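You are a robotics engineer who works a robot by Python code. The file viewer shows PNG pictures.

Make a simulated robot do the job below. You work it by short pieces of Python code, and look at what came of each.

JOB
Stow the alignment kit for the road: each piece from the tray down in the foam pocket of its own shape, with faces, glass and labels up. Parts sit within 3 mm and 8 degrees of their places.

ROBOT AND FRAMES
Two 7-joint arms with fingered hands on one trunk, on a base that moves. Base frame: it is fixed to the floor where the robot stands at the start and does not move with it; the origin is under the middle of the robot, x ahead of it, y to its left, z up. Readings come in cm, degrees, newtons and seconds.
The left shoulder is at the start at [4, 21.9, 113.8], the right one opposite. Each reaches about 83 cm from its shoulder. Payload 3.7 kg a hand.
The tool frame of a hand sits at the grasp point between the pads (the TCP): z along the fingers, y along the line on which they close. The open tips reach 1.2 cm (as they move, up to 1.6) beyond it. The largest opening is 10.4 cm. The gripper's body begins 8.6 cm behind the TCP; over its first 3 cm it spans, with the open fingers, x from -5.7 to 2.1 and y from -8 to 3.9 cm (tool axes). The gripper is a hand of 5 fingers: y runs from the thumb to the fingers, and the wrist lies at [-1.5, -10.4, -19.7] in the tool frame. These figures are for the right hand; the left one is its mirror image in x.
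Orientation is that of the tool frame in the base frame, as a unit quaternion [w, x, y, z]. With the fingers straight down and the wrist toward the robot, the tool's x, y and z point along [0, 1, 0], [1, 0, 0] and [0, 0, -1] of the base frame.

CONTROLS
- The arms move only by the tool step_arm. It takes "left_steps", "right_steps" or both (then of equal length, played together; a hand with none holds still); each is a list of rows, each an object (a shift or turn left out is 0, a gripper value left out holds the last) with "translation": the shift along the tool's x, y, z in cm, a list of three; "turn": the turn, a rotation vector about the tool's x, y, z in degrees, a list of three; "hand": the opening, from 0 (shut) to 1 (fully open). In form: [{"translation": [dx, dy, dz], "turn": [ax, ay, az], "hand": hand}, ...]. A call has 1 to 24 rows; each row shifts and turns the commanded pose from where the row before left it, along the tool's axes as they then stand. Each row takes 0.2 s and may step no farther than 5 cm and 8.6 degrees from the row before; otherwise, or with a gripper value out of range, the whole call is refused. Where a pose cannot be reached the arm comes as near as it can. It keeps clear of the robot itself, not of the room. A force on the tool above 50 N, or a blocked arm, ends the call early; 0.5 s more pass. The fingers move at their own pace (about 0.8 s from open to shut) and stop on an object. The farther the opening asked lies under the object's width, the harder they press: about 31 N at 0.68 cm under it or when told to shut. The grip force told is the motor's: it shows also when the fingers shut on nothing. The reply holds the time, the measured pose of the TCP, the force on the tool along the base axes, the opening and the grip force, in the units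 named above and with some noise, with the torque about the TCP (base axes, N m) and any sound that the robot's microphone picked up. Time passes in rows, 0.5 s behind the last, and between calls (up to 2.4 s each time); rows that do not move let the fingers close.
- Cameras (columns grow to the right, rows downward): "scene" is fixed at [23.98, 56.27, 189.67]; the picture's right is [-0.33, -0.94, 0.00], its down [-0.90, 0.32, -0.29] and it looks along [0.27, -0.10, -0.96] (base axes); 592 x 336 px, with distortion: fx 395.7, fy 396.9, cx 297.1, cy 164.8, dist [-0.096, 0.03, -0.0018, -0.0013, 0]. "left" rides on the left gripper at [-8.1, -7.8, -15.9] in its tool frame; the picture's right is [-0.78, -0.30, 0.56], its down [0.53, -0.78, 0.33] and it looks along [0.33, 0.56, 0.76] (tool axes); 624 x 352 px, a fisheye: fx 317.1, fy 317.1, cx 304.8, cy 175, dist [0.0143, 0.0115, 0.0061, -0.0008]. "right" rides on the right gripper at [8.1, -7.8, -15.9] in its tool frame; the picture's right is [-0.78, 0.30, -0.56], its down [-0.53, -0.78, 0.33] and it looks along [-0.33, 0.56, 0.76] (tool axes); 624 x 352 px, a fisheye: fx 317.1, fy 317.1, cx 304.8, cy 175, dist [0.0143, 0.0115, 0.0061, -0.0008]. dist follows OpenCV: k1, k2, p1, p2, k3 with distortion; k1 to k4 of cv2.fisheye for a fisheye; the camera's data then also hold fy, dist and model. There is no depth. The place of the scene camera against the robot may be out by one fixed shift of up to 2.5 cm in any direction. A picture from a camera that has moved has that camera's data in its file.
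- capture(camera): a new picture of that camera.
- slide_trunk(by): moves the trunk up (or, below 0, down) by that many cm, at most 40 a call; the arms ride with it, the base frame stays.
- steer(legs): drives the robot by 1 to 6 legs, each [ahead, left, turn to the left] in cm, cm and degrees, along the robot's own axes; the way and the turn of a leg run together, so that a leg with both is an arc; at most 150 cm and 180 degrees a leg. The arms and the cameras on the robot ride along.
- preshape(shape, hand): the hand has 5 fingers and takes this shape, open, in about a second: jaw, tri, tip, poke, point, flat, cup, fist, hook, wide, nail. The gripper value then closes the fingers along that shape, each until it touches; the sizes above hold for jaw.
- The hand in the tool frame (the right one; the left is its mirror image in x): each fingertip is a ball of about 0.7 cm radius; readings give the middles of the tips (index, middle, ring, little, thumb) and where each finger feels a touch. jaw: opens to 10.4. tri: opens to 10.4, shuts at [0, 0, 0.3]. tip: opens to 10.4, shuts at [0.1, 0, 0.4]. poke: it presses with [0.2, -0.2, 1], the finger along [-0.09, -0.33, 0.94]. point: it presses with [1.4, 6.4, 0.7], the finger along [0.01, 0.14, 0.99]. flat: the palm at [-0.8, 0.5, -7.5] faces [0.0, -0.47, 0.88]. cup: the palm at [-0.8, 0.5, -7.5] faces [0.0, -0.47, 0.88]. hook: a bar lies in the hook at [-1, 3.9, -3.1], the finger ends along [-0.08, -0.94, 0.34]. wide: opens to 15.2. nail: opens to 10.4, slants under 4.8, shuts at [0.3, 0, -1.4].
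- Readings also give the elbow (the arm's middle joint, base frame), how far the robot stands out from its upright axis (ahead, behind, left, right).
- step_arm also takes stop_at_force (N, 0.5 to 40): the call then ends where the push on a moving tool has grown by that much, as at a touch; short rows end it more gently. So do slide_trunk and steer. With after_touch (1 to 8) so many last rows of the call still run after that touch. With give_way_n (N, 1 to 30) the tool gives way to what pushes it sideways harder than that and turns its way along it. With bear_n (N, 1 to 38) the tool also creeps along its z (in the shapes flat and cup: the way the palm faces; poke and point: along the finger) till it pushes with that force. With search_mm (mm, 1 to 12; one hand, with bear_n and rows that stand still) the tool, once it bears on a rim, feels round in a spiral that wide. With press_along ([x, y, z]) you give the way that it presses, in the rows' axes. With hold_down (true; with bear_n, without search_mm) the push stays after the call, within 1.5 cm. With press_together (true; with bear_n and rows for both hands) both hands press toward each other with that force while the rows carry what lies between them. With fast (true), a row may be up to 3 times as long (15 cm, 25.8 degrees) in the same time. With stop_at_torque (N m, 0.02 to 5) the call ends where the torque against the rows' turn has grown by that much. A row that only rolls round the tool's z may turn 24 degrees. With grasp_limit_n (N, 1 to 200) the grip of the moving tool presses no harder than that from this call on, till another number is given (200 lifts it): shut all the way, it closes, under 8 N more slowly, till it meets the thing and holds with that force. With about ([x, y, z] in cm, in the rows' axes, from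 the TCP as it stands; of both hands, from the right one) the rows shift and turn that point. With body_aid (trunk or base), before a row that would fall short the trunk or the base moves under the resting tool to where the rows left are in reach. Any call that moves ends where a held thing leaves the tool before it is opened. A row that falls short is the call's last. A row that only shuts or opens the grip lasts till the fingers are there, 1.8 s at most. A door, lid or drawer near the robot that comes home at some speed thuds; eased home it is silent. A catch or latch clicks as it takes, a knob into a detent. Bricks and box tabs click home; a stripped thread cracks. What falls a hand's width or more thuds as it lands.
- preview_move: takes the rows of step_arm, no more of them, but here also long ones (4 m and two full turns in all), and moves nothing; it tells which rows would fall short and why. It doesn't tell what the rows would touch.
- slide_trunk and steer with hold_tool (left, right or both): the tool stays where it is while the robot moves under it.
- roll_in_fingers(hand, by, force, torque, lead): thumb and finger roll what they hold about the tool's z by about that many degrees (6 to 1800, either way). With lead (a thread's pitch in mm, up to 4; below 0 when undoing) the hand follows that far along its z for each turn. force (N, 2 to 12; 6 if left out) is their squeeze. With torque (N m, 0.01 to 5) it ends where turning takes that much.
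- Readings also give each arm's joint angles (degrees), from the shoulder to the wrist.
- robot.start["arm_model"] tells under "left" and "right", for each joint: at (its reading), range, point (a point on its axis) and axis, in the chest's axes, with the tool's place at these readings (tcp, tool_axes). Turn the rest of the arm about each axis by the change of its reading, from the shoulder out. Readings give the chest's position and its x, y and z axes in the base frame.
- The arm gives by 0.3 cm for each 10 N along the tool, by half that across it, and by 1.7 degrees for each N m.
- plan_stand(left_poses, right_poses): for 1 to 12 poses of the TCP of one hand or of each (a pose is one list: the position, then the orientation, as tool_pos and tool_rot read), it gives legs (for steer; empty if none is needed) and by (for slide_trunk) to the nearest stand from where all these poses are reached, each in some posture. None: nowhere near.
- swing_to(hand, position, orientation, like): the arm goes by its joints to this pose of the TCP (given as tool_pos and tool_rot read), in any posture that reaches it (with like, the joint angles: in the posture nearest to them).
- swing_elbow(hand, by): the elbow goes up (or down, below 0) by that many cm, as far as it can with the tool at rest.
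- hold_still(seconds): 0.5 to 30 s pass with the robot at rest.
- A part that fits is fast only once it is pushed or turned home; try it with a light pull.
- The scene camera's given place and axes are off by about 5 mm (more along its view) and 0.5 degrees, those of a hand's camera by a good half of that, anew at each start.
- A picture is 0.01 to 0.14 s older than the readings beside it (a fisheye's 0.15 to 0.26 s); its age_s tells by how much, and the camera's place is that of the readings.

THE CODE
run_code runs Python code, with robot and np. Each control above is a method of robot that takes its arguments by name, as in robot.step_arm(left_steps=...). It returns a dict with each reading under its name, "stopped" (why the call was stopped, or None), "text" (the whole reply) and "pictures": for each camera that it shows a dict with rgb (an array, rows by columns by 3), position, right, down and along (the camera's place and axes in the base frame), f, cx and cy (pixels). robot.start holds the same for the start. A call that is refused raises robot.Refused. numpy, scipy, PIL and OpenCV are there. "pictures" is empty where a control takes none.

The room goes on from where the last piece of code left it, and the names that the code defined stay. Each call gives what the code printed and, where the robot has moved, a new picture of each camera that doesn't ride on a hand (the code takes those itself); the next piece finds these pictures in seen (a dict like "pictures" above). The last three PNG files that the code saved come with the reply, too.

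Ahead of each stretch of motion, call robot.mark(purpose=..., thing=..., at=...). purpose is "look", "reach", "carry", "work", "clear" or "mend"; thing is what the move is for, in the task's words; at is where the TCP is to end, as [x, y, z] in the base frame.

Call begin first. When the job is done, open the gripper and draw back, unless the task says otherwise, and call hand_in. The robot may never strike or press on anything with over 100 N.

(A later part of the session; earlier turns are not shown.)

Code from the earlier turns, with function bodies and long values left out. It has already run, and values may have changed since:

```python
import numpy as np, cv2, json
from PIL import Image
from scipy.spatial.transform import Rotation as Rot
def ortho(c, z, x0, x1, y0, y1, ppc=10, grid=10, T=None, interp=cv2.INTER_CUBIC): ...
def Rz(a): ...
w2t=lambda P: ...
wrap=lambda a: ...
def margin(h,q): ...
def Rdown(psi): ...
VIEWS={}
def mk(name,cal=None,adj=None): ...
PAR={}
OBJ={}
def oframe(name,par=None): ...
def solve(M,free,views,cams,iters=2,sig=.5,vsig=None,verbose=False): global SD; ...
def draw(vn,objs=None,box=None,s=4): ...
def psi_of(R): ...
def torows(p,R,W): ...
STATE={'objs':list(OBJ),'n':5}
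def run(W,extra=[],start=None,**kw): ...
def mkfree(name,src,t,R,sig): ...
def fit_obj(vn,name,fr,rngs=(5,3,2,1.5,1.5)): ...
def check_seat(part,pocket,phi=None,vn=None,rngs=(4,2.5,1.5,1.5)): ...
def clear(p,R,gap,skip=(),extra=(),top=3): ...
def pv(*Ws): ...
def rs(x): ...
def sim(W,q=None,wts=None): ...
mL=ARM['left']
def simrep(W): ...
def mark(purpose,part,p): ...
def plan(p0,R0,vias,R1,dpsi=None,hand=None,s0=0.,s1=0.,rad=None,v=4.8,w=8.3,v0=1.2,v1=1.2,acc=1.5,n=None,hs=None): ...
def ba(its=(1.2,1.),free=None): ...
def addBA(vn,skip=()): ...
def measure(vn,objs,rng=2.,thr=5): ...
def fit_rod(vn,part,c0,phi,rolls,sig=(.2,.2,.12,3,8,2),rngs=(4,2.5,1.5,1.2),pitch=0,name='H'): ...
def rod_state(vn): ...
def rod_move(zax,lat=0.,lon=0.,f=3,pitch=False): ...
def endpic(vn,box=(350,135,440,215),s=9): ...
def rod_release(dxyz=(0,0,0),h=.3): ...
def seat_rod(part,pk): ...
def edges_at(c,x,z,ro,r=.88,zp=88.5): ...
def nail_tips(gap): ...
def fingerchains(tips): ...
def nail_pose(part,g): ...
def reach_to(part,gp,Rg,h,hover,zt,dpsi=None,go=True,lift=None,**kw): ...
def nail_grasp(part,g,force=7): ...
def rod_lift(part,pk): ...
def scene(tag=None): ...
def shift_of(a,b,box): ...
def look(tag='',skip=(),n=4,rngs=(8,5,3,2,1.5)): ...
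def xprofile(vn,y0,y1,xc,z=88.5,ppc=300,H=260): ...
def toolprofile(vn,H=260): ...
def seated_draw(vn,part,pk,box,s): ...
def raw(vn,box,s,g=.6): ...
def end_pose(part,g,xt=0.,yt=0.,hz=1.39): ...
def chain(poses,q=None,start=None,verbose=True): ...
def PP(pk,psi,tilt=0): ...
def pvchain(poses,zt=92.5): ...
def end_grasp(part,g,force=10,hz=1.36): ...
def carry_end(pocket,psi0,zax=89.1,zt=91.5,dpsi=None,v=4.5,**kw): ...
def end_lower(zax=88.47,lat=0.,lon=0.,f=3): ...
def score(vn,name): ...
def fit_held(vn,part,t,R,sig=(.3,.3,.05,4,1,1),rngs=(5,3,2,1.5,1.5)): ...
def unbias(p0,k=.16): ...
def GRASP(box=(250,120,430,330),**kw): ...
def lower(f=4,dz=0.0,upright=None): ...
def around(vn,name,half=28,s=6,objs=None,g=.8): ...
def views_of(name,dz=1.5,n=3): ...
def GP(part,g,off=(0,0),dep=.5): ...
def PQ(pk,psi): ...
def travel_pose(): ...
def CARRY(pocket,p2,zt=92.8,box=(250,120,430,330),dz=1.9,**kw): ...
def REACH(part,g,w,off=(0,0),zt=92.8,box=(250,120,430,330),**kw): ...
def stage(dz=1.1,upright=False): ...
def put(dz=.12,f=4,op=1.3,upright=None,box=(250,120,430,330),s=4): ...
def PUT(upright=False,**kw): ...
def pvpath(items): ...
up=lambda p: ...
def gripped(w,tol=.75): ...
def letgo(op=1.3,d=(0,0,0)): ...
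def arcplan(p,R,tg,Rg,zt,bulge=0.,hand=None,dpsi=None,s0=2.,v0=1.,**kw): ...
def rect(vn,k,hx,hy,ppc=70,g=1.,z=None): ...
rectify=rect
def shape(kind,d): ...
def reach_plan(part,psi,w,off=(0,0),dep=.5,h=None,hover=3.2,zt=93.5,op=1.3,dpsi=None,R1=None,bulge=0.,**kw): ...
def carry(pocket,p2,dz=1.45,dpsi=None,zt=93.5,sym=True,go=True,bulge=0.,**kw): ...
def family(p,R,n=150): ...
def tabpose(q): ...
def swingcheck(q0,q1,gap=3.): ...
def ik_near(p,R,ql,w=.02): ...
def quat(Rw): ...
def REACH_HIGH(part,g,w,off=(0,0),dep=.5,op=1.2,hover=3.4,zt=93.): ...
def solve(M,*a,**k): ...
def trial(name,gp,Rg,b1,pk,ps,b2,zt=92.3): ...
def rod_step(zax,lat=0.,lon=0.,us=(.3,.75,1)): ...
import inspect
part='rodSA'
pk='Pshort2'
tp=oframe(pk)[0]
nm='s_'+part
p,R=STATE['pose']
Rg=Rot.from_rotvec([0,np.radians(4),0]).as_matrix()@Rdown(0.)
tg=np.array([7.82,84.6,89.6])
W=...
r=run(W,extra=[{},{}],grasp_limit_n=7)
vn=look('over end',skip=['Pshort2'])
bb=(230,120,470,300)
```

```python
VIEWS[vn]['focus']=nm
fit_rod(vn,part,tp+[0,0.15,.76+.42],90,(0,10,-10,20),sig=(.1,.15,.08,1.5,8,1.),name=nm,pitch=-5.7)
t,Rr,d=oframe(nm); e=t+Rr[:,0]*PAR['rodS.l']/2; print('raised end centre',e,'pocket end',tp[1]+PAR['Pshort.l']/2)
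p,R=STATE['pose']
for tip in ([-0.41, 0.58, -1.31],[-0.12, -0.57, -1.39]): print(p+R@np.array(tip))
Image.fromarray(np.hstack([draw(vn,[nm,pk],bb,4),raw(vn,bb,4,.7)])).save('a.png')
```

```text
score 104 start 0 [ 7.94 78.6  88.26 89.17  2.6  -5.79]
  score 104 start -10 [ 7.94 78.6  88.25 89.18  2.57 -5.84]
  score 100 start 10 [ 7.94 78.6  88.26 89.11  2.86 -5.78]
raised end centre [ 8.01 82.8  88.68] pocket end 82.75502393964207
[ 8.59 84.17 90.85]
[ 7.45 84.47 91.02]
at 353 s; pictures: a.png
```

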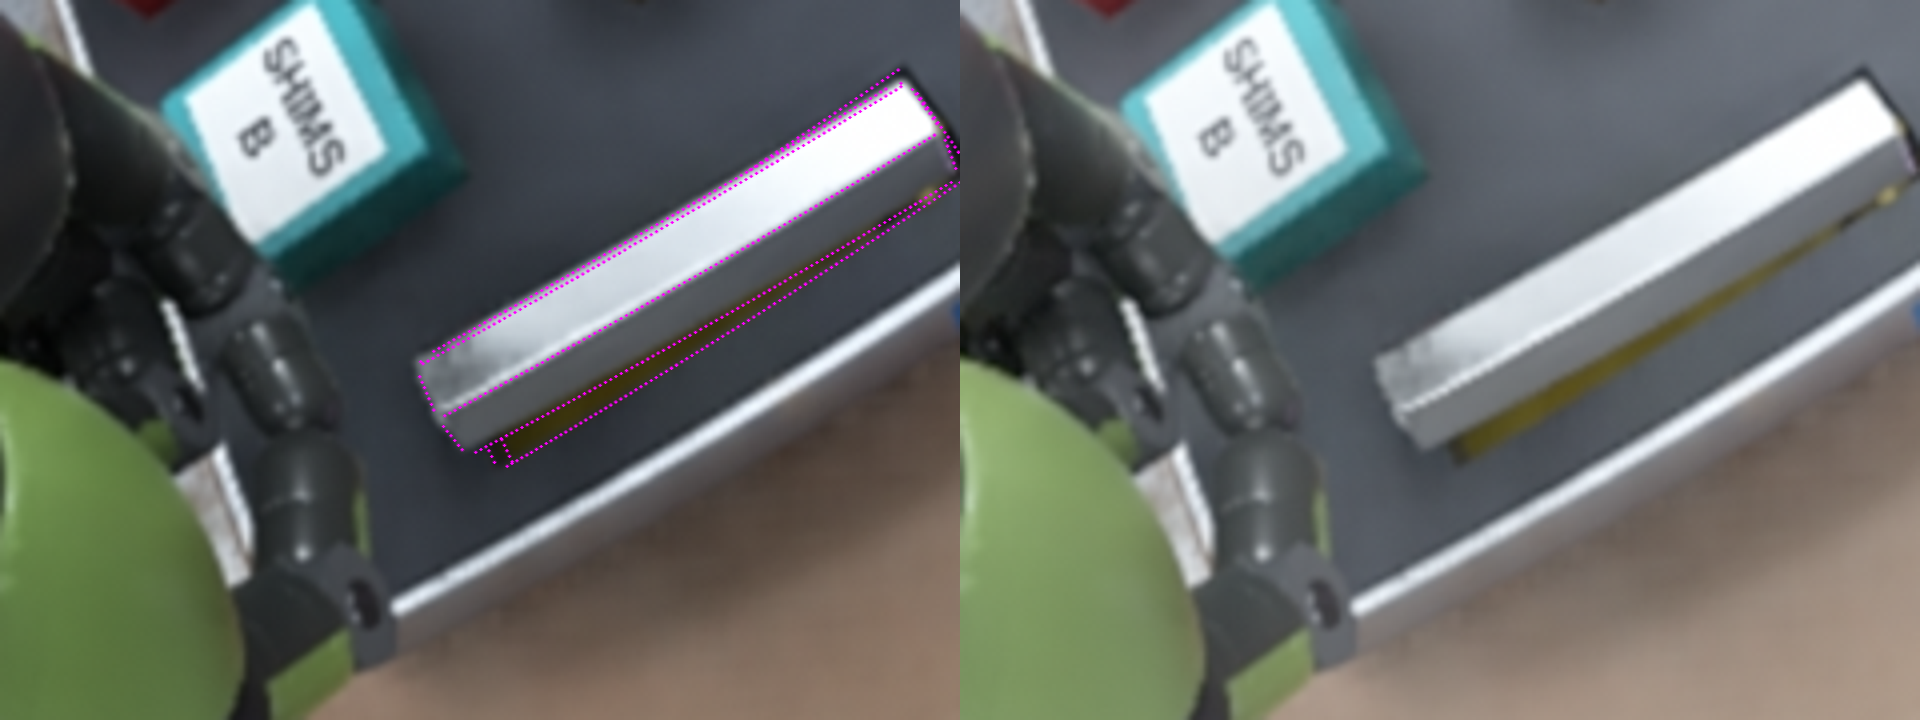

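```python
p,R=STATE['pose']
pts=[(7.78,84.45,88.9),(7.68,84.25,88.1),(7.64,84.05,87.68),(7.62,83.85,87.6),(7.62,83.68,87.6),(7.62,83.52,87.6)]
W=[(np.array(q),R,None) for q in pts]
mark('mend','rodSA',np.array(pts[-1]))
r=run(W,extra=[{},{}],stop_at_force=3.5); print(r['left_fingertips'], r.get('sound'))
vn=look('nudged',skip=['Pshort2','s_rodSA'])
Image.fromarray(np.hstack([seated_draw(vn,part,pk,bb,4),raw(vn,bb,4,.7)])).save('a.png')
```

```text
t 354.7 stopped None tcp [ 7.67 83.53 87.59] F [-0.7, -0.2, -0.3] gap 0.03 grip 6.8 q [86.7, 131.7, -115.6, 84.8, 117.1, -33.5, -37.9]
    left_mean force : [-0.36, 0.62, 0.08]
    right_mean force : [-0.06, 0.35, -0.29]
[[-0.39, 0.35, -1.36], [0.82, -0.22, -5.96], [2.52, -0.43, -6.55], [3.7, -0.61, -7.18], [-0.15, -0.72, -1.45]] None
L143 nudged fit 631 0.34 adj [ 0.04 -0.08  0.12  0.19  0.18 -0.04] tcp [ 7.64 83.59 87.69] psi -0.09 tilt [-4.47  0.32]
at 355 s; pictures: scene, a.png
```

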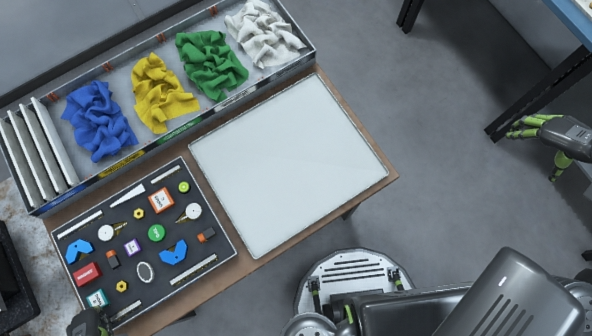

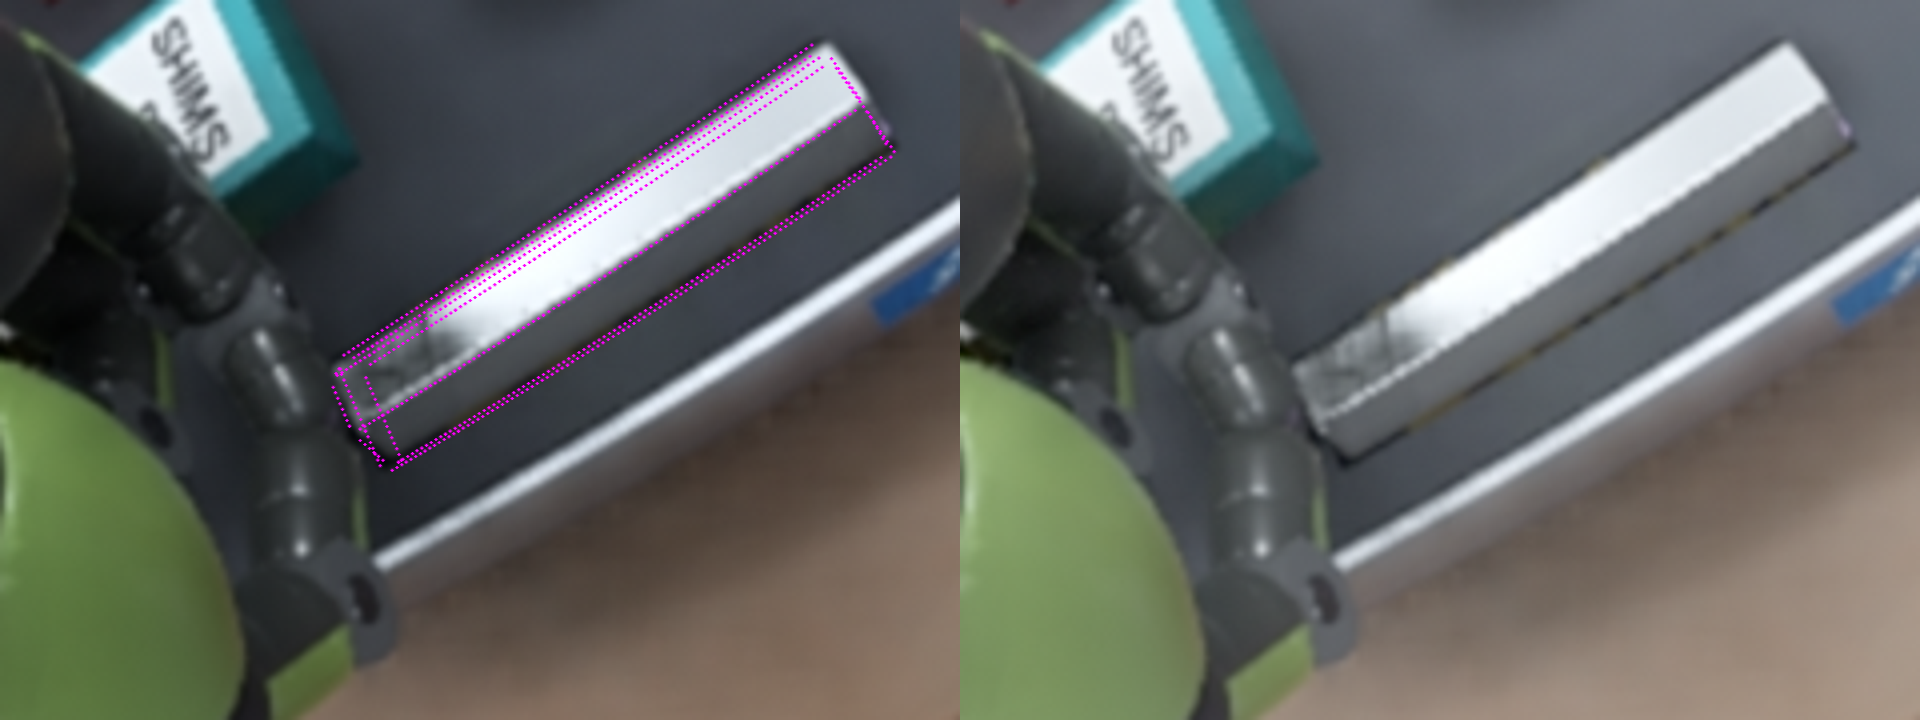

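```python
VIEWS[vn]['focus']=nm
for pi0,dz in ((0,0),(-3,.2),(3,.2)):
    fit_rod(vn,part,tp+[0,0,.76+dz],90,(0,8,-8),sig=(.1,.15,.1,1.5,8,1.5),name=nm,pitch=pi0)
fit_rod(vn,part,tp+[0,0,.76],90,(0,8,-8),sig=(.1,.15,.1,1.5,8,1.5),name=nm,pitch=0)
print('SEAT axis off',oframe(nm)[0]-tp-[0,0,.76],'roll %.1f pitch %.1f phi %.1f'%(PAR[nm+'.rx'],PAR[nm+'.ry'],PAR[nm+'.phi']))
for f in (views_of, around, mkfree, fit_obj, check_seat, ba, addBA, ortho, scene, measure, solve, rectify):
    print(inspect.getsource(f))
```

```text
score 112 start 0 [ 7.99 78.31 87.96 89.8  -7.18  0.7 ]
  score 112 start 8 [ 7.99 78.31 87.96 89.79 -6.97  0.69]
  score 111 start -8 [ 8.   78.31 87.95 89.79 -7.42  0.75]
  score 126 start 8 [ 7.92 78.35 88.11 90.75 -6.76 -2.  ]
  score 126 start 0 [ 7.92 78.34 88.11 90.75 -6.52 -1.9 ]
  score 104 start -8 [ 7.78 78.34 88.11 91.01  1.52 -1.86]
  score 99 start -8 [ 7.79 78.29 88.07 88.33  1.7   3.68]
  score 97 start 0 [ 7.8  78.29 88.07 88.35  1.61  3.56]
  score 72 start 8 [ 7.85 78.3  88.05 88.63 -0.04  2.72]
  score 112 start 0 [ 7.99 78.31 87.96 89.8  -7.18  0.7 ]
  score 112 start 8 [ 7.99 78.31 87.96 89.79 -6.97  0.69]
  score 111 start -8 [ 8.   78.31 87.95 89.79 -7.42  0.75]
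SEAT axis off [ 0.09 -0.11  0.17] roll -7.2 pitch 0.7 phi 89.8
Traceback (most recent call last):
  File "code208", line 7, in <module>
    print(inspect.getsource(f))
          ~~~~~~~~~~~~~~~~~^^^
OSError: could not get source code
at 355 s; pictures: none, as the robot has not moved
```

```python
vn=look('nudged2',skip=['s_rodSA','Pshort2'],n=8)
bA=(300,195,360,250); bB=(410,120,470,175)
Image.fromarray(np.vstack([np.hstack([raw(vn,bA,12,.55),raw(vn,bB,12,.55)]),np.hstack([seated_draw(vn,part,pk,bA,12),seated_draw(vn,part,pk,bB,12)])])).save('a.png')
```

```text
L144 nudged2 fit 633 0.35 adj [ 0.04 -0.08  0.13  0.19  0.18 -0.05] tcp [ 7.64 83.59 87.69] psi -0.09 tilt [-4.48  0.32]
at 355 s; pictures: a.png
```

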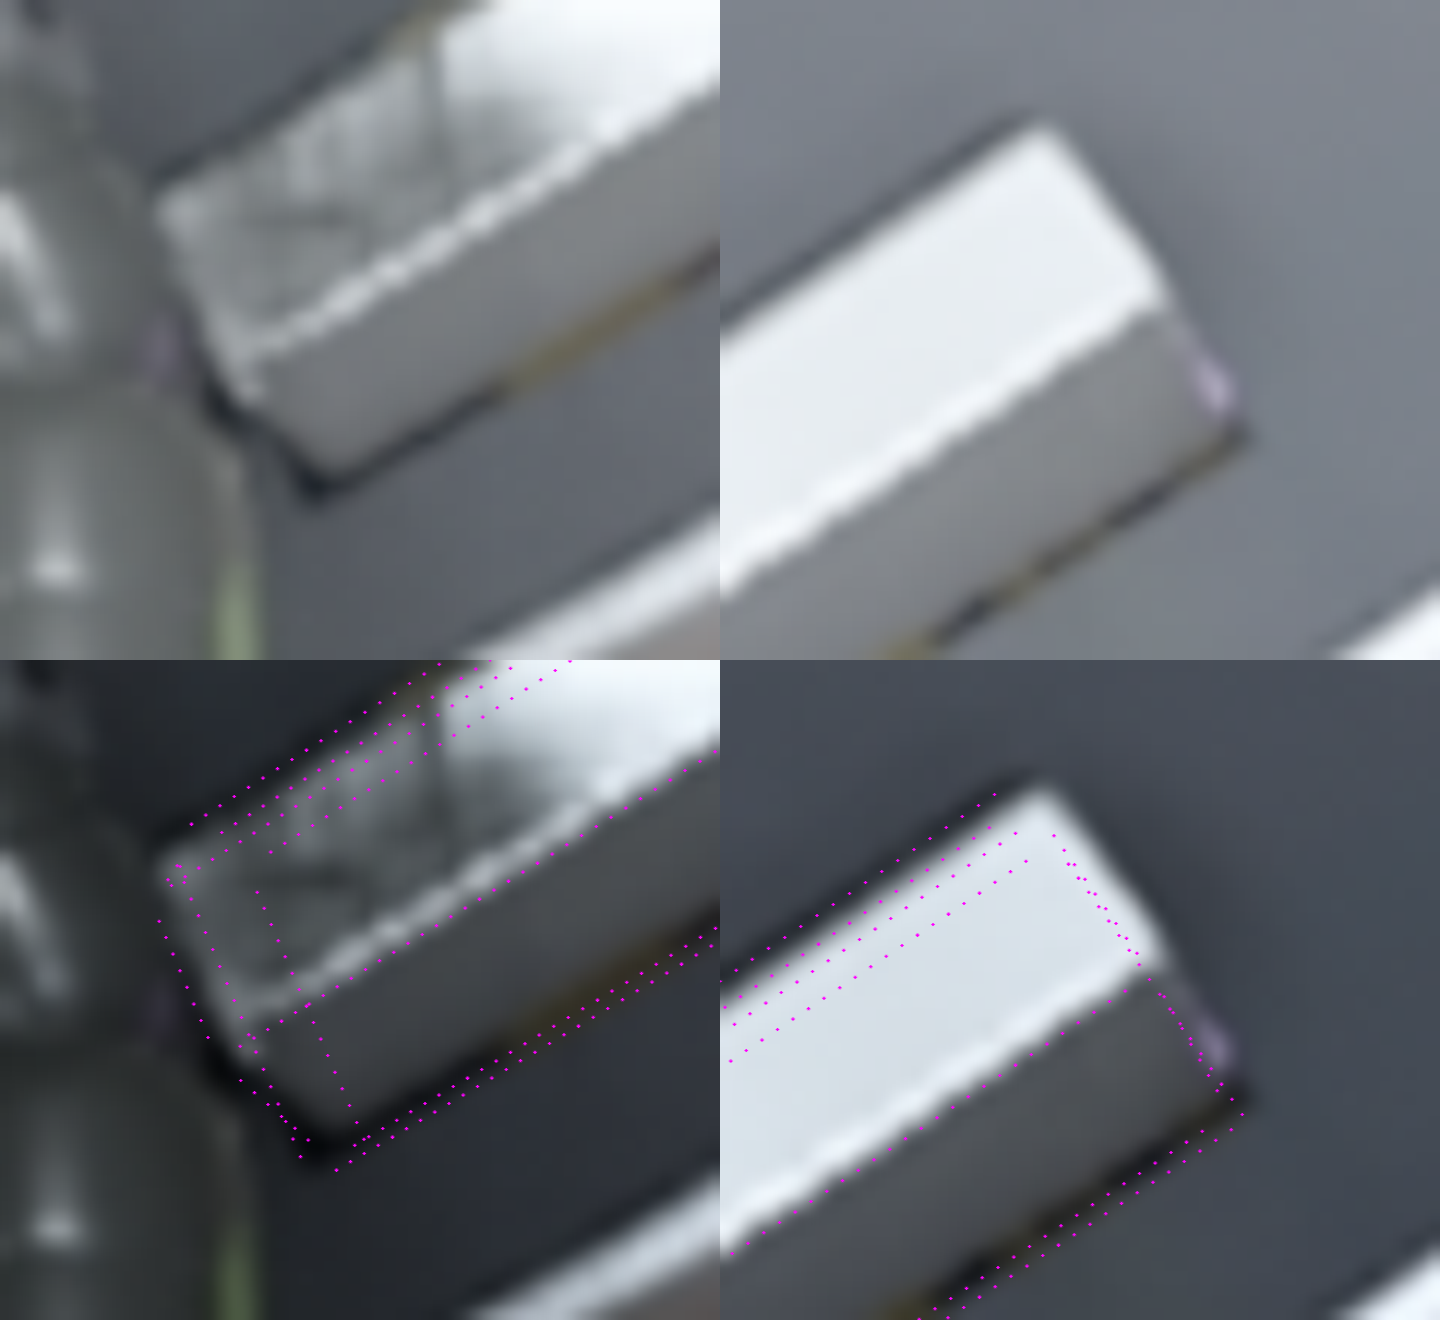

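```python
if 'Pshort2' in STATE['objs']: STATE['objs'].remove('Pshort2')
if 's_rodSA' not in STATE['objs']: STATE['objs'].append('s_rodSA')
print([k for k in OBJ if k.startswith('P')])
SEAT=dict(STATE['seat']); SEAT['level']=[k for k in OBJ if k.startswith('P') and k not in STATE['seat'].values()][0]; print(SEAT['level'])
def vis_views(nm,maxd=45):
    out=[]; t=oframe(nm)[0]+[0,0,1.]
    for v,p in VIEWS.items():
        if not v.startswith('L') or nm not in p.get('objs',[]) or 'mask' not in p: continue
        c=mk(v); d=t-c.pos
        if d@c.R[:,2]<3 or np.linalg.norm(d)>maxd: continue
        u=c.proj(t[None])[0]
        if not(15<u[0]<609 and 15<u[1]<337): continue
        if p['mask'][int(u[1]),int(u[0])]: continue
        out.append((v,round(float(np.linalg.norm(d)),0)))
    return out
for part_,pk_ in SEAT.items():
    vv=vis_views('s_'+part_); print(part_,pk_,OBJ['s_'+part_]['kind'],len(vv),sorted(vv,key=lambda x:x[1])[:6], 'last',vv[-1:] )
```

```text
['Plong1', 'Plong2', 'Pshort1', 'Pshort2', 'Pwedge', 'Pbr1', 'Pbr2', 'Pdial1', 'Pdial2', 'Phex1', 'Phex2', 'Porange', 'Pteal', 'Ppurple', 'Pmagnet', 'Plevel', 'Ptape', 'Pmirror', 'Pplug1', 'Pplug2']
Plevel
tape Ptape cyl 36 [('L51', 18.0), ('L52', 18.0), ('L57', 18.0), ('L58', 18.0), ('L63', 18.0), ('L64', 18.0)] last [('L128', 24.0)]
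dialB Pdial2 dial 32 [('L72', 16.0), ('L63', 18.0), ('L64', 18.0), ('L61', 19.0), ('L62', 19.0), ('L71', 19.0)] last [('L129', 32.0)]
rodLB Plong2 rod 27 [('L89', 18.0), ('L90', 18.0), ('L34', 19.0), ('L88', 19.0), ('L87', 20.0), ('L137', 21.0)] last [('L141', 21.0)]
rodLA Plong1 rod 18 [('L41', 19.0), ('L116', 22.0), ('L117', 22.0), ('L115', 23.0), ('L114', 24.0), ('L51', 26.0)] last [('L136', 37.0)]
rodSB Pshort1 rod 29 [('L100', 19.0), ('L101', 19.0), ('L102', 19.0), ('L99', 20.0), ('L46', 21.0), ('L103', 22.0)] last [('L123', 43.0)]
dialA Pdial1 dial 20 [('L116', 19.0), ('L117', 19.0), ('L115', 20.0), ('L52', 21.0), ('L114', 21.0), ('L95', 23.0)] last [('L129', 24.0)]
orange Porange lbox 23 [('L100', 18.0), ('L101', 18.0), ('L102', 18.0), ('L63', 19.0), ('L64', 19.0), ('L99', 19.0)] last [('L123', 36.0)]
nutB Phex1 nut 23 [('L102', 19.0), ('L100', 20.0), ('L101', 20.0), ('L64', 21.0), ('L99', 21.0), ('L115', 22.0)] last [('L123', 33.0)]
plugB Pplug1 plug 28 [('L116', 17.0), ('L117', 17.0), ('L115', 18.0), ('L95', 19.0), ('L96', 19.0), ('L114', 19.0)] last [('L144', 26.0)]
teal Pteal lbox 6 [('L78', 20.0), ('L76', 21.0), ('L77', 21.0), ('L143', 22.0), ('L144', 22.0), ('L142', 23.0)] last [('L144', 22.0)]
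mirror Pmirror mirror 22 [('L95', 18.0), ('L96', 18.0), ('L128', 19.0), ('L129', 19.0), ('L93', 20.0), ('L94', 20.0)] last [('L144', 21.0)]
brB Pbr2 br 9 [('L90', 21.0), ('L128', 24.0), ('L129', 24.0), ('L126', 25.0), ('L127', 25.0), ('L122', 26.0)] last [('L129', 24.0)]
magnet Pmagnet box 9 [('L96', 21.0), ('L137', 27.0), ('L138', 27.0), ('L139', 27.0), ('L140', 27.0), ('L141', 27.0)] last [('L144', 27.0)]
wedge Pwedge wedge 8 [('L102', 21.0), ('L116', 24.0), ('L117', 24.0), ('L114', 25.0), ('L115', 25.0), ('L122', 37.0)] last [('L123', 37.0)]
plugA Pplug2 plug 7 [('L111', 21.0), ('L127', 31.0), ('L128', 31.0), ('L129', 31.0), ('L126', 32.0), ('L113', 42.0)] last [('L129', 31.0)]
brA Pbr1 br 10 [('L117', 20.0), ('L138', 31.0), ('L139', 31.0), ('L137', 32.0), ('L140', 32.0), ('L141', 32.0)] last [('L144', 32.0)]
nutA Phex2 nut 14 [('L128', 18.0), ('L129', 18.0), ('L126', 19.0), ('L127', 19.0), ('L123', 20.0), ('L138', 20.0)] last [('L144', 21.0)]
purple Ppurple lbox 2 [('L129', 21.0), ('L136', 25.0)] last [('L136', 25.0)]
rodSA Pshort2 rodc 4 [('L143', 17.0), ('L140', 18.0), ('L141', 18.0), ('L142', 19.0)] last [('L143', 17.0)]
level Plevel level 36 [('L101', 18.0), ('L102', 18.0), ('L100', 19.0), ('L63', 20.0), ('L64', 20.0), ('L99', 20.0)] last [('L129', 35.0)]
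at 355 s; pictures: none, as the robot has not moved
```

```python
import copy
RES={}
def multifit(part_,views=None,maxd=33,sig=(.2,.2,.3,3,4,4),show=True):
    nm_='s_'+part_; pk_=SEAT[part_]; keepO=copy.deepcopy(OBJ[nm_]); t0,R0,d0=oframe(nm_); tp_,Rp_,dp_=oframe(pk_)
    vv=views or [v for v,d in vis_views(nm_,maxd)]
    isrod=keepO['kind'] in('rod','rodc')
    e=np.degrees(np.arctan2(R0[1,0],R0[0,0]))
    c0=np.r_[t0[:2],PAR['foam.z']+(.78 if isrod else 0)]
    fr=mkfree('F',nm_,c0,Rz(np.radians(e)),sig)
    if isrod: OBJ['F']['kind']='rodc'
    if OBJ['F']['kind'] in('cyl','level'): fr=[f for f in fr if not f.endswith('.phi')]
    OBJ[nm_]=OBJ['F']
    try:
        for rng in(2.5,1.8,1.3,1.2):
            M=[]
            for v in vv:
                p_=VIEWS[v]; keep=p_['objs']; p_['objs']=[k for k in keep if k!='H']
                try: M+=measure(v,[nm_],rng)
                finally: p_['objs']=keep
            s=solve(M,fr,[],[],sig=max(.4,rng/3))
        t1,R1,d1=oframe(nm_)
    finally: OBJ[nm_]=keepO
    off=t1-np.r_[tp_[:2],c0[2]]
    RES[part_]=(off,d1['phi']-dp_['phi'],d1['rx'],d1['ry'])
    if show: print('%-7s %-8s nv %2d n %5d rms %.2f off [%5.2f %5.2f %5.2f] phi-pocket %7.1f rx %5.1f ry %5.1f  sdz %.2f'%(part_,pk_,len(vv),s[0],s[1],*off,wrap(d1['phi']-dp_['phi']),d1['rx'],d1['ry'],SD.get('F.z',0)))
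for part_ in SEAT:
    if part_=='rodSA': continue
    try: multifit(part_)
    except Exception as e: print(part_,'ERR',repr(e))
```

```text
tape    Ptape    nv 36 n  1311 rms 0.30 off [ 0.03 -0.00 -0.00] phi-pocket    -0.3 rx  -0.0 ry   0.2  sdz 0.00
dialB   Pdial2   nv 26 n  1404 rms 0.24 off [-0.01  0.02 -0.01] phi-pocket    -2.6 rx  -1.1 ry   0.7  sdz 0.00
rodLB   Plong2   nv 27 n  2841 rms 0.40 off [ 0.12  0.05 -0.03] phi-pocket    -0.0 rx  -1.8 ry  -0.0  sdz 0.00
rodLA   Plong1   nv 15 n  1307 rms 0.23 off [ 0.15  0.02 -0.05] phi-pocket    -0.4 rx  -5.4 ry   0.1  sdz 0.01
rodSB   Pshort1  nv 17 n  1506 rms 0.20 off [ 0.06  0.10 -0.05] phi-pocket     0.2 rx  -8.0 ry  -0.0  sdz 0.01
dialA   Pdial1   nv 20 n  1023 rms 0.24 off [ 0.14  0.02 -0.07] phi-pocket    -3.0 rx   1.6 ry  -0.6  sdz 0.01
orange  Porange  nv 19 n  3158 rms 0.29 off [-0.01 -0.07 -0.01] phi-pocket     0.4 rx  -0.0 ry  -0.0  sdz 0.00
nutB    Phex1    nv 19 n   868 rms 0.24 off [-0.01 -0.05 -0.00] phi-pocket     0.1 rx  -1.2 ry  -0.7  sdz 0.00
plugB   Pplug1   nv 28 n  1960 rms 0.29 off [ 0.11 -0.09 -0.03] phi-pocket     0.5 rx  -1.1 ry  -1.0  sdz 0.01
teal    Pteal    nv  6 n   616 rms 0.39 off [ 0.02 -0.01  0.07] phi-pocket    90.1 rx   0.8 ry  -0.5  sdz 0.02
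mirror  Pmirror  nv 22 n  2799 rms 0.21 off [ 0.06  0.05  0.02] phi-pocket    -0.7 rx  -0.2 ry   0.1  sdz 0.00
brB     Pbr2     nv  9 n   912 rms 0.18 off [-0.02  0.01 -0.01] phi-pocket    -0.7 rx  -0.4 ry  -0.5  sdz 0.01
magnet  Pmagnet  nv  9 n   668 rms 0.18 off [ 0.02  0.11  0.05] phi-pocket     0.1 rx  -1.2 ry  -1.3  sdz 0.01
wedge   Pwedge   nv  5 n   441 rms 0.19 off [-0.07 -0.10  0.07] phi-pocket     0.3 rx  -1.6 ry  -0.3  sdz 0.02
plugA   Pplug2   nv  5 n   235 rms 0.36 off [ 0.04 -0.03  0.04] phi-pocket    -0.3 rx  -0.8 ry  -0.6  sdz 0.01
brA     Pbr1     nv 10 n   816 rms 0.17 off [ 0.08  0.06 -0.04] phi-pocket    -0.3 rx  -0.4 ry   1.7  sdz 0.01
nutA    Phex2    nv 14 n   836 rms 0.22 off [-0.01  0.04  0.02] phi-pocket   119.2 rx   0.7 ry   1.7  sdz 0.01
purple  Ppurple  nv  2 n   177 rms 0.27 off [-0.01  0.06  0.04] phi-pocket    -0.1 rx   1.6 ry  -0.2  sdz 0.02
level   Plevel   nv 26 n   996 rms 0.52 off [-0.02  0.04 -0.01] phi-pocket     0.0 rx   1.1 ry   1.7  sdz 0.01
at 355 s; pictures: none, as the robot has not moved
```

```python
p,R=STATE['pose']; print(p, w2t(np.array([23.98,56.27,189.67])), mL['rng'])
for tg,psi,tilt in (((0,81,103),0,4),((1,80,104),5,8),((-1,82,102),8,8),((2,78,104),10,10)):
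    tg=np.array(tg,float); Rg=Rot.from_rotvec([0,np.radians(tilt),0]).as_matrix()@Rdown(psi)
    W=plan(p,R,[p+[0,.5,6.5],tg],Rg,hand=(0.,1.),s0=2.,s1=0.,rad=[(3.5,5)],v0=.8,hs=(4.5,16))
    print(tg,psi,tilt,len(W)); simrep(W); pv(W)
```

```text
[ 7.64 83.59 87.69] [ -9.54  40.   189.67] [[ -66.  170.]
 [ -23.  147.]
 [-147.  147.]
 [   2.  144.]
 [-164.  164.]
 [-115.  115.]
 [-172.  172.]]
[  0.  81. 103.] 0 4 8
sim: min margin 0 (joint 2) end [ 71. 147. -93. 103. 124. -47. -36.]
preview 8 left hand would fall short: row 6, 7 (row 6: joint 2, 5 at its end (1 is at the shoulder); short by 1.2 cm and 1.0 degrees; another posture of the arm reaches the last pose; with body_aid the robot looks for a place from which the rows are in reach)
[  1.  80. 104.] 5 8 8
sim: min margin 0 (joint 2) end [ 64. 147. -90. 105. 121. -45. -24.]
preview 8 left hand would fall short: row 6, 8 (row 6: joint 2 at its end (1 is at the shoulder); short by 1.7 cm and 1.0 degrees; another posture of the arm reaches the last pose; with body_aid the robot looks for a place from which the rows are in reach)
[ -1.  82. 102.] 8 8 8
sim: min margin 0 (joint 2) end [ 66. 147. -95. 104. 120. -43. -25.]
preview 8 left hand would fall short: row 6, 7 (row 6: joint 2, 5 at its end (1 is at the shoulder); short by 0.7 cm and 0.0 degrees; another posture of the arm reaches the last pose; with body_aid the robot looks for a place from which the rows are in reach)
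[  2.  78. 104.] 10 10 8
sim: min margin 0 (joint 2) end [ 57. 147. -88. 111. 116. -40. -11.]
preview 8 left hand would fall short: row 6, 7 (row 6: joint 2 at its end (1 is at the shoulder); short by 2.1 cm and 1.0 degrees; another posture of the arm reaches the last pose; with body_aid the robot looks for a place from which the rows are in reach)
at 355 s; pictures: scene
```

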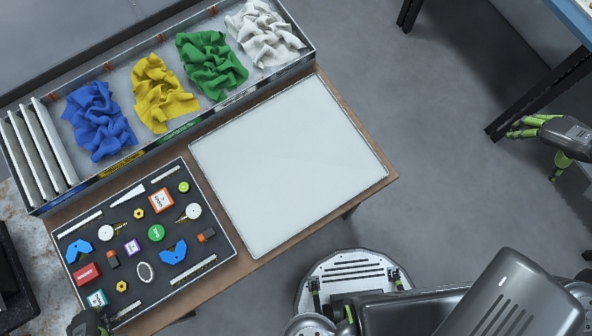

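```python
out=[]
for tg in ((0,81,102),(2,80,103),(-2,84,101),(0,86,102),(3,76,103),(-3,78,100)):
  for psi in (0,15,30,45):
    for tilt in (0,-15,-30):
        tg_=np.array(tg,float); Rg=Rz(np.radians(psi))@Rot.from_rotvec([0,np.radians(tilt),0]).as_matrix()@Rdown(0)
        W=plan(p,R,[p+[0,.5,6.5],tg_],Rg,hand=(0.,1.),s0=2.,s1=0.,rad=[(3.5,5)],v0=.8,hs=(4.5,16))
        Q=sim(W); m=margin('left',Q); q0=Q[0]
        out.append((round(float(m.min()),0),tg,psi,tilt,len(W),np.round(Q[-1]),round(float(np.abs(np.diff(Q,axis=0)).sum()))))
out.sort(key=lambda x:-x[0])
for o in out[:25]: print(o)
```

```text
(1.0, (0, 86, 102), 45, -15, 10, array([  25.,  146., -110.,  118.,  136.,   26.,    7.]), 287)
(1.0, (3, 76, 103), 45, -30, 11, array([  30.,  145., -108.,  143.,  156.,   61.,  -21.]), 362)
(0.0, (0, 81, 102), 0, 0, 7, array([ 75., 147., -95., 104., 124., -44., -39.]), 81)
(0.0, (0, 81, 102), 0, -15, 7, array([ 86., 147., -98., 108., 129., -40., -52.]), 93)
(0.0, (0, 81, 102), 0, -30, 8, array([ 99., 147., -99., 112., 138., -40., -68.]), 134)
(0.0, (0, 81, 102), 15, 0, 7, array([ 65., 147., -97., 111., 117., -30., -17.]), 107)
(0.0, (0, 81, 102), 15, -15, 8, array([  76.,  147., -103.,  119.,  120.,  -20.,  -30.]), 109)
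(0.0, (0, 81, 102), 15, -30, 8, array([  94.,  147., -104.,  128.,  130.,  -25.,  -58.]), 137)
(0.0, (0, 81, 102), 30, 0, 8, array([  49.,  147., -100.,  117.,  107.,  -14.,   13.]), 183)
(0.0, (0, 81, 102), 30, -15, 8, array([  37.,  147., -112.,  123.,  114.,   21.,    7.]), 246)
(0.0, (0, 81, 102), 30, -30, 9, array([  53.,  147., -121.,  126.,  116.,   33.,  -10.]), 237)
(0.0, (0, 81, 102), 45, 0, 9, array([  13.,  147., -102.,  120.,  117.,   12.,   35.]), 291)
(0.0, (0, 81, 102), 45, -15, 10, array([  17.,  147., -108.,  129.,  142.,   35.,    5.]), 325)
(0.0, (0, 81, 102), 45, -30, 11, array([  38.,  147., -118.,  133.,  145.,   52.,  -17.]), 325)
(0.0, (2, 80, 103), 0, 0, 7, array([ 73., 147., -93., 105., 123., -43., -34.]), 83)
(0.0, (2, 80, 103), 0, -15, 7, array([ 85., 147., -96., 109., 127., -38., -46.]), 84)
(0.0, (2, 80, 103), 0, -30, 8, array([ 98., 147., -98., 113., 135., -37., -63.]), 123)
(0.0, (2, 80, 103), 15, 0, 7, array([ 63., 147., -95., 112., 116., -30., -12.]), 119)
(0.0, (2, 80, 103), 15, -15, 8, array([  72.,  147., -101.,  119.,  116.,  -17.,  -22.]), 121)
(0.0, (2, 80, 103), 15, -30, 8, array([  91.,  147., -104.,  127.,  123.,  -18.,  -46.]), 121)
(0.0, (2, 80, 103), 30, 0, 8, array([ 45., 147., -97., 117., 105., -14.,  20.]), 199)
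(0.0, (2, 80, 103), 30, -15, 8, array([  33.,  147., -108.,  124.,  121.,   22.,    5.]), 261)
(0.0, (2, 80, 103), 30, -30, 9, array([  48.,  147., -117.,  128.,  123.,   36.,  -13.]), 251)
(0.0, (2, 80, 103), 45, 0, 9, array([  3., 147., -97., 121., 111.,  17.,  48.]), 331)
(0.0, (2, 80, 103), 45, -15, 10, array([  13.,  147., -102.,  130.,  146.,   34.,    5.]), 341)
at 355 s; pictures: none, as the robot has not moved
```

```python
print([k for k in robot.start.keys()])
print({k:v for k,v in r.items() if 'trunk' in k or 'chest' in k or 'base' in k or 'stand' in k})
print({k:v for k,v in robot.start.items() if 'trunk' in k or 'chest' in k or 'base' in k})
print(r['text'][:2500])
out=[]
for tg in ((-4,83,96),(-6,86,96),(-4,88,97),(-8,84,95),(-3,80,97),(0,84,98),(-6,78,95)):
  for psi in (0,15,30):
    for tilt in (4,-12,-25):
        tg_=np.array(tg,float); Rg=Rz(np.radians(psi))@Rot.from_rotvec([0,np.radians(tilt),0]).as_matrix()@Rdown(0)
        W=plan(p,R,[p+[0,.5,6.],tg_],Rg,hand=(0.,1.),s0=2.,s1=0.,rad=[(3.5,5)],v0=.8,hs=(4.5,16))
        Q=sim(W); m=margin('left',Q)
        out.append((round(float(m.min()),0),tg,psi,tilt,len(W),np.round(Q[-1]),round(float(np.abs(np.diff(Q,axis=0)).sum()))))
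out.sort(key=lambda x:-x[0])
for o in out[:14]: print(o)
```

```text
['stopped', 'text', 't', 'left_tool_pos', 'left_tool_rot', 'left_wrist_force', 'left_moment', 'left_finger_gap', 'left_gripper_force', 'left_shape', 'left_fingertips', 'left_joint angles', 'left_elbow', 'right_tool_pos', 'right_tool_rot', 'right_wrist_force', 'right_moment', 'right_finger_gap', 'right_gripper_force', 'right_shape', 'right_fingertips', 'right_joint angles', 'right_elbow', 'trunk travel left (down, up)', 'robot x, y, heading', 'stands out', 'chest position', 'chest axes', 'pictures', 'arm_model']
{'trunk travel left (down, up)': [-44.8, 2.4], 'stands out': [40.6, 30.8, 77.2, 60.2], 'chest position': [6.71, 36.12, 121.31], 'chest axes': [[0.9745, -0.2245, 0.001], [0.2245, 0.9745, -0.0008], [-0.0007, 0.001, 1.0]]}
{'trunk travel left (down, up)': [-37.5, 9.6], 'chest position': [0.18, 0.13, 113.63], 'chest axes': [[1.0, 0.0, -0.0008], [0.0, 1.0, -0.002], [0.0008, 0.002, 1.0]]}
t: 354.7
left_tool_pos: [30.79, 102.57, 87.59]
left_tool_rot: [-0.023, 0.621, 0.783, -0.029]
left_wrist_force: [-0.7, -0.2, -0.3]
left_mean force: [-0.36, 0.62, 0.08]
left_moment: [-0.01, 0.02, -0.05]
left_finger_gap: 0.03
left_gripper_force: 6.8
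left_shape: nail
left_fingertips: [[-0.39, 0.35, -1.36], [0.82, -0.22, -5.96], [2.52, -0.43, -6.55], [3.7, -0.61, -7.18], [-0.15, -0.72, -1.45]]
left_joint angles: [86.7, 131.7, -115.6, 84.8, 117.1, -33.5, -37.9]
left_elbow: [1.6, 85.15, 121.57]
right_tool_pos: [32.16, 2.34, 115.76]
right_tool_rot: [0.0, 0.586, 0.81, 0.0]
right_wrist_force: [0.4, 0.3, 0.0]
right_mean force: [-0.06, 0.35, -0.29]
right_moment: [0.0, -0.03, 0.01]
right_finger_gap: 10.35
right_gripper_force: 0.1
right_shape: jaw
right_fingertips: [[0.52, 5.77, 0.28], [-1.08, 5.97, 0.43], [-2.86, 5.89, 0.02], [-4.32, 5.72, -1.91], [-0.04, -5.89, 0.27]]
right_joint angles: [99.5, 87.7, -64.1, 134.0, -76.2, 79.5, -160.5]
right_elbow: [1.33, -18.16, 122.82]
left joints allow a turn about the tool's z of: [80.0, -10.0]
trunk travel left (down, up): [-44.8, 2.4]
robot x, y, heading: [6.6, 36.26, -12.9]
stands out: [40.6, 30.8, 77.2, 60.2]
chest position: [6.71, 36.12, 121.31]
chest axes: [[0.9745, -0.2245, 0.001], [0.2245, 0.9745, -0.0008], [-0.0007, 0.001, 1.0]]
(0.0, (-4, 83, 96), 0, 4, 7, array([  79.,  147., -104.,   99.,  122.,  -43.,  -46.]), 69)
(0.0, (-4, 83, 96), 0, -12, 7, array([  89.,  147., -106.,  102.,  131.,  -41.,  -63.]), 102)
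(0.0, (-4, 83, 96), 0, -25, 8, array([  97.,  147., -107.,  105.,  141.,  -42.,  -79.]), 144)
(0.0, (-4, 83, 96), 15, 4, 7, array([  71.,  147., -107.,  105.,  117.,  -30.,  -25.]), 87)
(0.0, (-4, 83, 96), 15, -12, 7, array([  82.,  147., -111.,  112.,  123.,  -22.,  -43.]), 97)
(0.0, (-4, 83, 96), 15, -25, 8, array([  94.,  147., -112.,  120.,  136.,  -25.,  -71.]), 147)
(0.0, (-4, 83, 96), 30, 4, 8, array([  58.,  147., -111.,  110.,  108.,  -16.,    4.]), 155)
(0.0, (-4, 83, 96), 30, -12, 8, array([  53.,  147., -122.,  116.,  106.,   15.,    3.]), 207)
(0.0, (-4, 83, 96), 30, -25, 9, array([  63.,  147., -129.,  118.,  104.,   26.,   -7.]), 210)
(0.0, (-6, 86, 96), 0, 4, 8, array([  81.,  147., -104.,   92.,  125.,  -48.,  -53.]), 78)
(0.0, (-6, 86, 96), 0, -12, 8, array([  91.,  147., -105.,   94.,  135.,  -46.,  -68.]), 111)
(0.0, (-6, 86, 96), 0, -25, 8, array([  99.,  147., -104.,   96.,  143.,  -48.,  -81.]), 147)
(0.0, (-6, 86, 96), 15, 4, 8, array([  74.,  147., -107.,   98.,  122.,  -35.,  -34.]), 67)
(0.0, (-6, 86, 96), 15, -12, 8, array([  84.,  147., -109.,  106.,  129.,  -28.,  -52.]), 96)
at 355 s; pictures: none, as the robot has not moved
```

```python
import io,contextlib
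cands=[]
for tg in ((-4,83,97),(0,82,99),(-3,78,98),(2,84,100),(4,80,101),(-6,84,96),(0,74,100)):
  for psi,tilt in ((0,4),(0,-12),(15,-10),(-12,0),(-15,-15),(25,-20)):
        tg_=np.array(tg,float); Rg=Rz(np.radians(psi))@Rot.from_rotvec([0,np.radians(tilt),0]).as_matrix()@Rdown(0)
        W=plan(p,R,[p+[0,.5,6.],tg_],Rg,hand=(0.,1.),s0=2.,s1=0.,rad=[(3.5,5)],v0=.8,hs=(4.5,16))
        rr=robot.preview_move(left_steps=torows(p,R,W)); tx=rr['text'].split('\n')[0]
        print(tg,psi,tilt,len(W),tx[:150])
```

```text
(-4, 83, 97) 0 4 7 left hand would fall short: row 6 (row 6: joint 2, 5 at its end (1 is at the shoulder); short by 1.0 cm and 0.0 degrees; another posture of the arm re
(-4, 83, 97) 0 -12 7 left hand would fall short: row 4, 5, 6 (row 4: joint 2, 5 at its end (1 is at the shoulder); short by 1.3 cm and 2.0 degrees; another posture of the 
(-4, 83, 97) 15 -10 7 left hand would fall short: row 4, 5, 6 (row 4: joint 2, 5 at its end (1 is at the shoulder); short by 1.4 cm and 2.0 degrees; another posture of the 
(-4, 83, 97) -12 0 7 left hand would fall short: row 6 (row 6: joint 2, 5 at its end (1 is at the shoulder); short by 1.1 cm and 0.0 degrees; another posture of the arm re
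(-4, 83, 97) -15 -15 7 left hand would fall short: row 4, 5, 6 (row 4: joint 2, 5 at its end (1 is at the shoulder); short by 0.6 cm and 1.0 degrees; another posture of the 
(-4, 83, 97) 25 -20 8 left hand would fall short: row 5, 6, 7 (row 5: joint 2, 5 at its end (1 is at the shoulder); short by 3.2 cm and 8.0 degrees; another posture of the 
(0, 82, 99) 0 4 7 every row is in reach
(0, 82, 99) 0 -12 7 left hand would fall short: row 5, 6 (row 5: joint 2, 5 at its end (1 is at the shoulder); short by 2.4 cm and 3.0 degrees; another posture of the arm
(0, 82, 99) 15 -10 7 left hand would fall short: row 5, 6 (row 5: joint 2, 5 at its end (1 is at the shoulder); short by 2.5 cm and 4.0 degrees; another posture of the arm
(0, 82, 99) -12 0 7 every row is in reach
(0, 82, 99) -15 -15 7 left hand would fall short: row 5, 6 (row 5: joint 2, 5 at its end (1 is at the shoulder); short by 1.4 cm and 3.0 degrees; another posture of the arm
(0, 82, 99) 25 -20 8 left hand would fall short: row 5, 6, 7 (row 5: joint 2 at its end (1 is at the shoulder); short by 2.1 cm and 6.0 degrees; another posture of the arm
(-3, 78, 98) 0 4 8 left hand would fall short: row 6, 7 (row 6: joint 2, 5 at its end (1 is at the shoulder); short by 2.1 cm and 0.0 degrees; another posture of the arm
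(-3, 78, 98) 0 -12 8 left hand would fall short: row 5, 6, 7 (row 5: joint 2, 5 at its end (1 is at the shoulder); short by 3.3 cm and 4.0 degrees; another posture of the 
(-3, 78, 98) 15 -10 8 left hand would fall short: row 5, 6, 7 (row 5: joint 2, 5 at its end (1 is at the shoulder); short by 3.3 cm and 5.0 degrees; another posture of the 
(-3, 78, 98) -12 0 8 left hand would fall short: row 5, 6, 7 (row 5: joint 2, 5 at its end (1 is at the shoulder); short by 0.4 cm and 0.0 degrees; another posture of the 
(-3, 78, 98) -15 -15 8 left hand would fall short: row 5, 6, 7 (row 5: joint 2, 5 at its end (1 is at the shoulder); short by 3.0 cm and 5.0 degrees; another posture of the 
(-3, 78, 98) 25 -20 8 left hand would fall short: row 4, 5, 6, 7 (row 4: joint 2 at its end (1 is at the shoulder); short by 0.7 cm and 2.0 degrees; another posture of the 
(2, 84, 100) 0 4 7 every row is in reach
(2, 84, 100) 0 -12 7 left hand would fall short: row 5, 6 (row 5: joint 2, 5 at its end (1 is at the shoulder); short by 1.0 cm and 2.0 degrees; another posture of the arm
(2, 84, 100) 15 -10 7 left hand would fall short: row 5, 6 (row 5: joint 2, 5 at its end (1 is at the shoulder); short by 1.2 cm and 2.0 degrees; another posture of the arm
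(2, 84, 100) -12 0 7 every row is in reach
(2, 84, 100) -15 -15 7 every row is in reach
(2, 84, 100) 25 -20 8 left hand would fall short: row 5, 6, 7 (row 5: joint 2 at its end (1 is at the shoulder); short by 0.9 cm and 3.0 degrees; another posture of the arm
(4, 80, 101) 0 4 7 every row is in reach
(4, 80, 101) 0 -12 7 left hand would fall short: row 5, 6 (row 5: joint 2, 5 at its end (1 is at the shoulder); short by 1.3 cm and 2.0 degrees; another posture of the arm
(4, 80, 101) 15 -10 7 left hand would fall short: row 5, 6 (row 5: joint 2 at its end (1 is at the shoulder); short by 1.8 cm and 3.0 degrees; another posture of the arm re
(4, 80, 101) -12 0 7 every row is in reach
(4, 80, 101) -15 -15 7 left hand would fall short: row 6 (row 6: joint 2, 5 at its end (1 is at the shoulder); short by 1.0 cm and 1.0 degrees; another posture of the arm re
(4, 80, 101) 25 -20 8 left hand would fall short: row 5, 6, 7 (row 5: joint 2 at its end (1 is at the shoulder); short by 1.2 cm and 4.0 degrees; another posture of the arm
(-6, 84, 96) 0 4 8 left hand would fall short: row 6, 7 (row 6: joint 2, 5 at its end (1 is at the shoulder); short by 1.0 cm and 0.0 degrees; another posture of the arm
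(-6, 84, 96) 0 -12 8 left hand would fall short: row 5, 6, 7 (row 5: joint 2, 5 at its end (1 is at the shoulder); short by 3.2 cm and 4.0 degrees; another posture of the 
(-6, 84, 96) 15 -10 8 left hand would fall short: row 5, 6, 7 (row 5: joint 2, 5 at its end (1 is at the shoulder); short by 3.3 cm and 5.0 degrees; another posture of the 
(-6, 84, 96) -12 0 8 left hand would fall short: row 6, 7 (row 6: joint 2, 5 at its end (1 is at the shoulder); short by 1.0 cm and 1.0 degrees; another posture of the arm
(-6, 84, 96) -15 -15 8 left hand would fall short: row 5, 6, 7 (row 5: joint 2, 5 at its end (1 is at the shoulder); short by 2.4 cm and 4.0 degrees; another posture of the 
(-6, 84, 96) 25 -20 8 left hand would fall short: row 4, 5, 6, 7 (row 4: joint 2, 5 at its end (1 is at the shoulder); short by 0.7 cm and 2.0 degrees; another posture of t
(0, 74, 100) 0 4 8 left hand would fall short: row 6, 7 (row 6: joint 2, 5 at its end (1 is at the shoulder); short by 2.4 cm and 0.0 degrees; another posture of the arm
(0, 74, 100) 0 -12 8 left hand would fall short: row 5, 6, 7 (row 5: joint 2, 5 at its end (1 is at the shoulder); short by 3.4 cm and 4.0 degrees; another posture of the 
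(0, 74, 100) 15 -10 8 left hand would fall short: row 5, 6, 7 (row 5: joint 2, 5 at its end (1 is at the shoulder); short by 3.3 cm and 5.0 degrees; another posture of the 
(0, 74, 100) -12 0 8 left hand would fall short: row 5, 6, 7 (row 5: joint 2, 5 at its end (1 is at the shoulder); short by 0.5 cm and 0.0 degrees; another posture of the 
(0, 74, 100) -15 -15 8 left hand would fall short: row 5, 6, 7 (row 5: joint 2, 5 at its end (1 is at the shoulder); short by 3.2 cm and 5.0 degrees; another posture of the 
(0, 74, 100) 25 -20 8 left hand would fall short: row 4, 5, 6, 7 (row 4: joint 2 at its end (1 is at the shoulder); short by 0.8 cm and 2.0 degrees; another posture of the
at 355 s; pictures: scene
```

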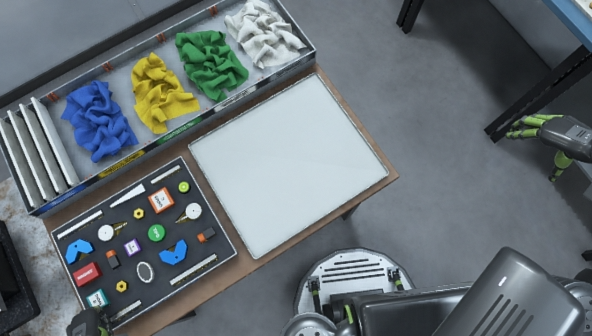

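```python
p,R=STATE['pose']
for tg,psi in (((2,84,102),-8),((2,84,101),-8),((2,84,100),-8),((2,84,100),0)):
    tg=np.array(tg,float); Rg=Rz(np.radians(psi))@Rot.from_rotvec([0,np.radians(4),0]).as_matrix()@Rdown(0)
    W=plan(p,R,[p+[0,.5,6.],tg],Rg,hand=(0.,1.),s0=2.,s1=0.,rad=[(3.5,5)],v0=.8,hs=(4.5,14),v=3.6)
    if pv(W): break
print(tg,psi)
for w in W: print(w[0],w[2])
mark('clear','rodSA',tg); STATE['hand']=1.
r=run(W,extra=[{}],grasp_limit_n=200)
vn=look('final',skip=['s_rodSA'],n=8); vs=scene()
Image.fromarray(raw(vn,(0,0,624,352),3,.75)).save('a.png')
Image.fromarray(ortho(mk(vs),88.6,2,40,44,92,28,0)).save('b.png')
```

```text
preview 7 every row is in reach
[  2.  84. 102.] -8
[ 7.64 83.72 89.23] 0.0
[ 7.41 83.94 92.23] 0.00732880077230151
[ 6.17 84.05 95.59] 0.3853796966523848
[ 4.28 84.04 98.64] 0.7632820757049075
[  2.75  84.01 100.9 ] 1.0
[  2.17  84.   101.74] 1.0
[  2.  84. 102.] 1.0
t 356.8 stopped None tcp [  2.02  84.12 101.71] F [-0.8, 0.1, 0.7] gap 9.88 grip 0.1 q [79.1, 145.5, -92.1, 90.2, 123.1, -56.6, -46.6]
L145 final fit 874 0.23 adj [ 0.14 -0.02  0.08  0.1   0.13 -0.07] tcp [  2.    84.04 101.79] psi -7.86 tilt [-3.53  0.33]
at 357 s; pictures: scene, a.png, b.png
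```

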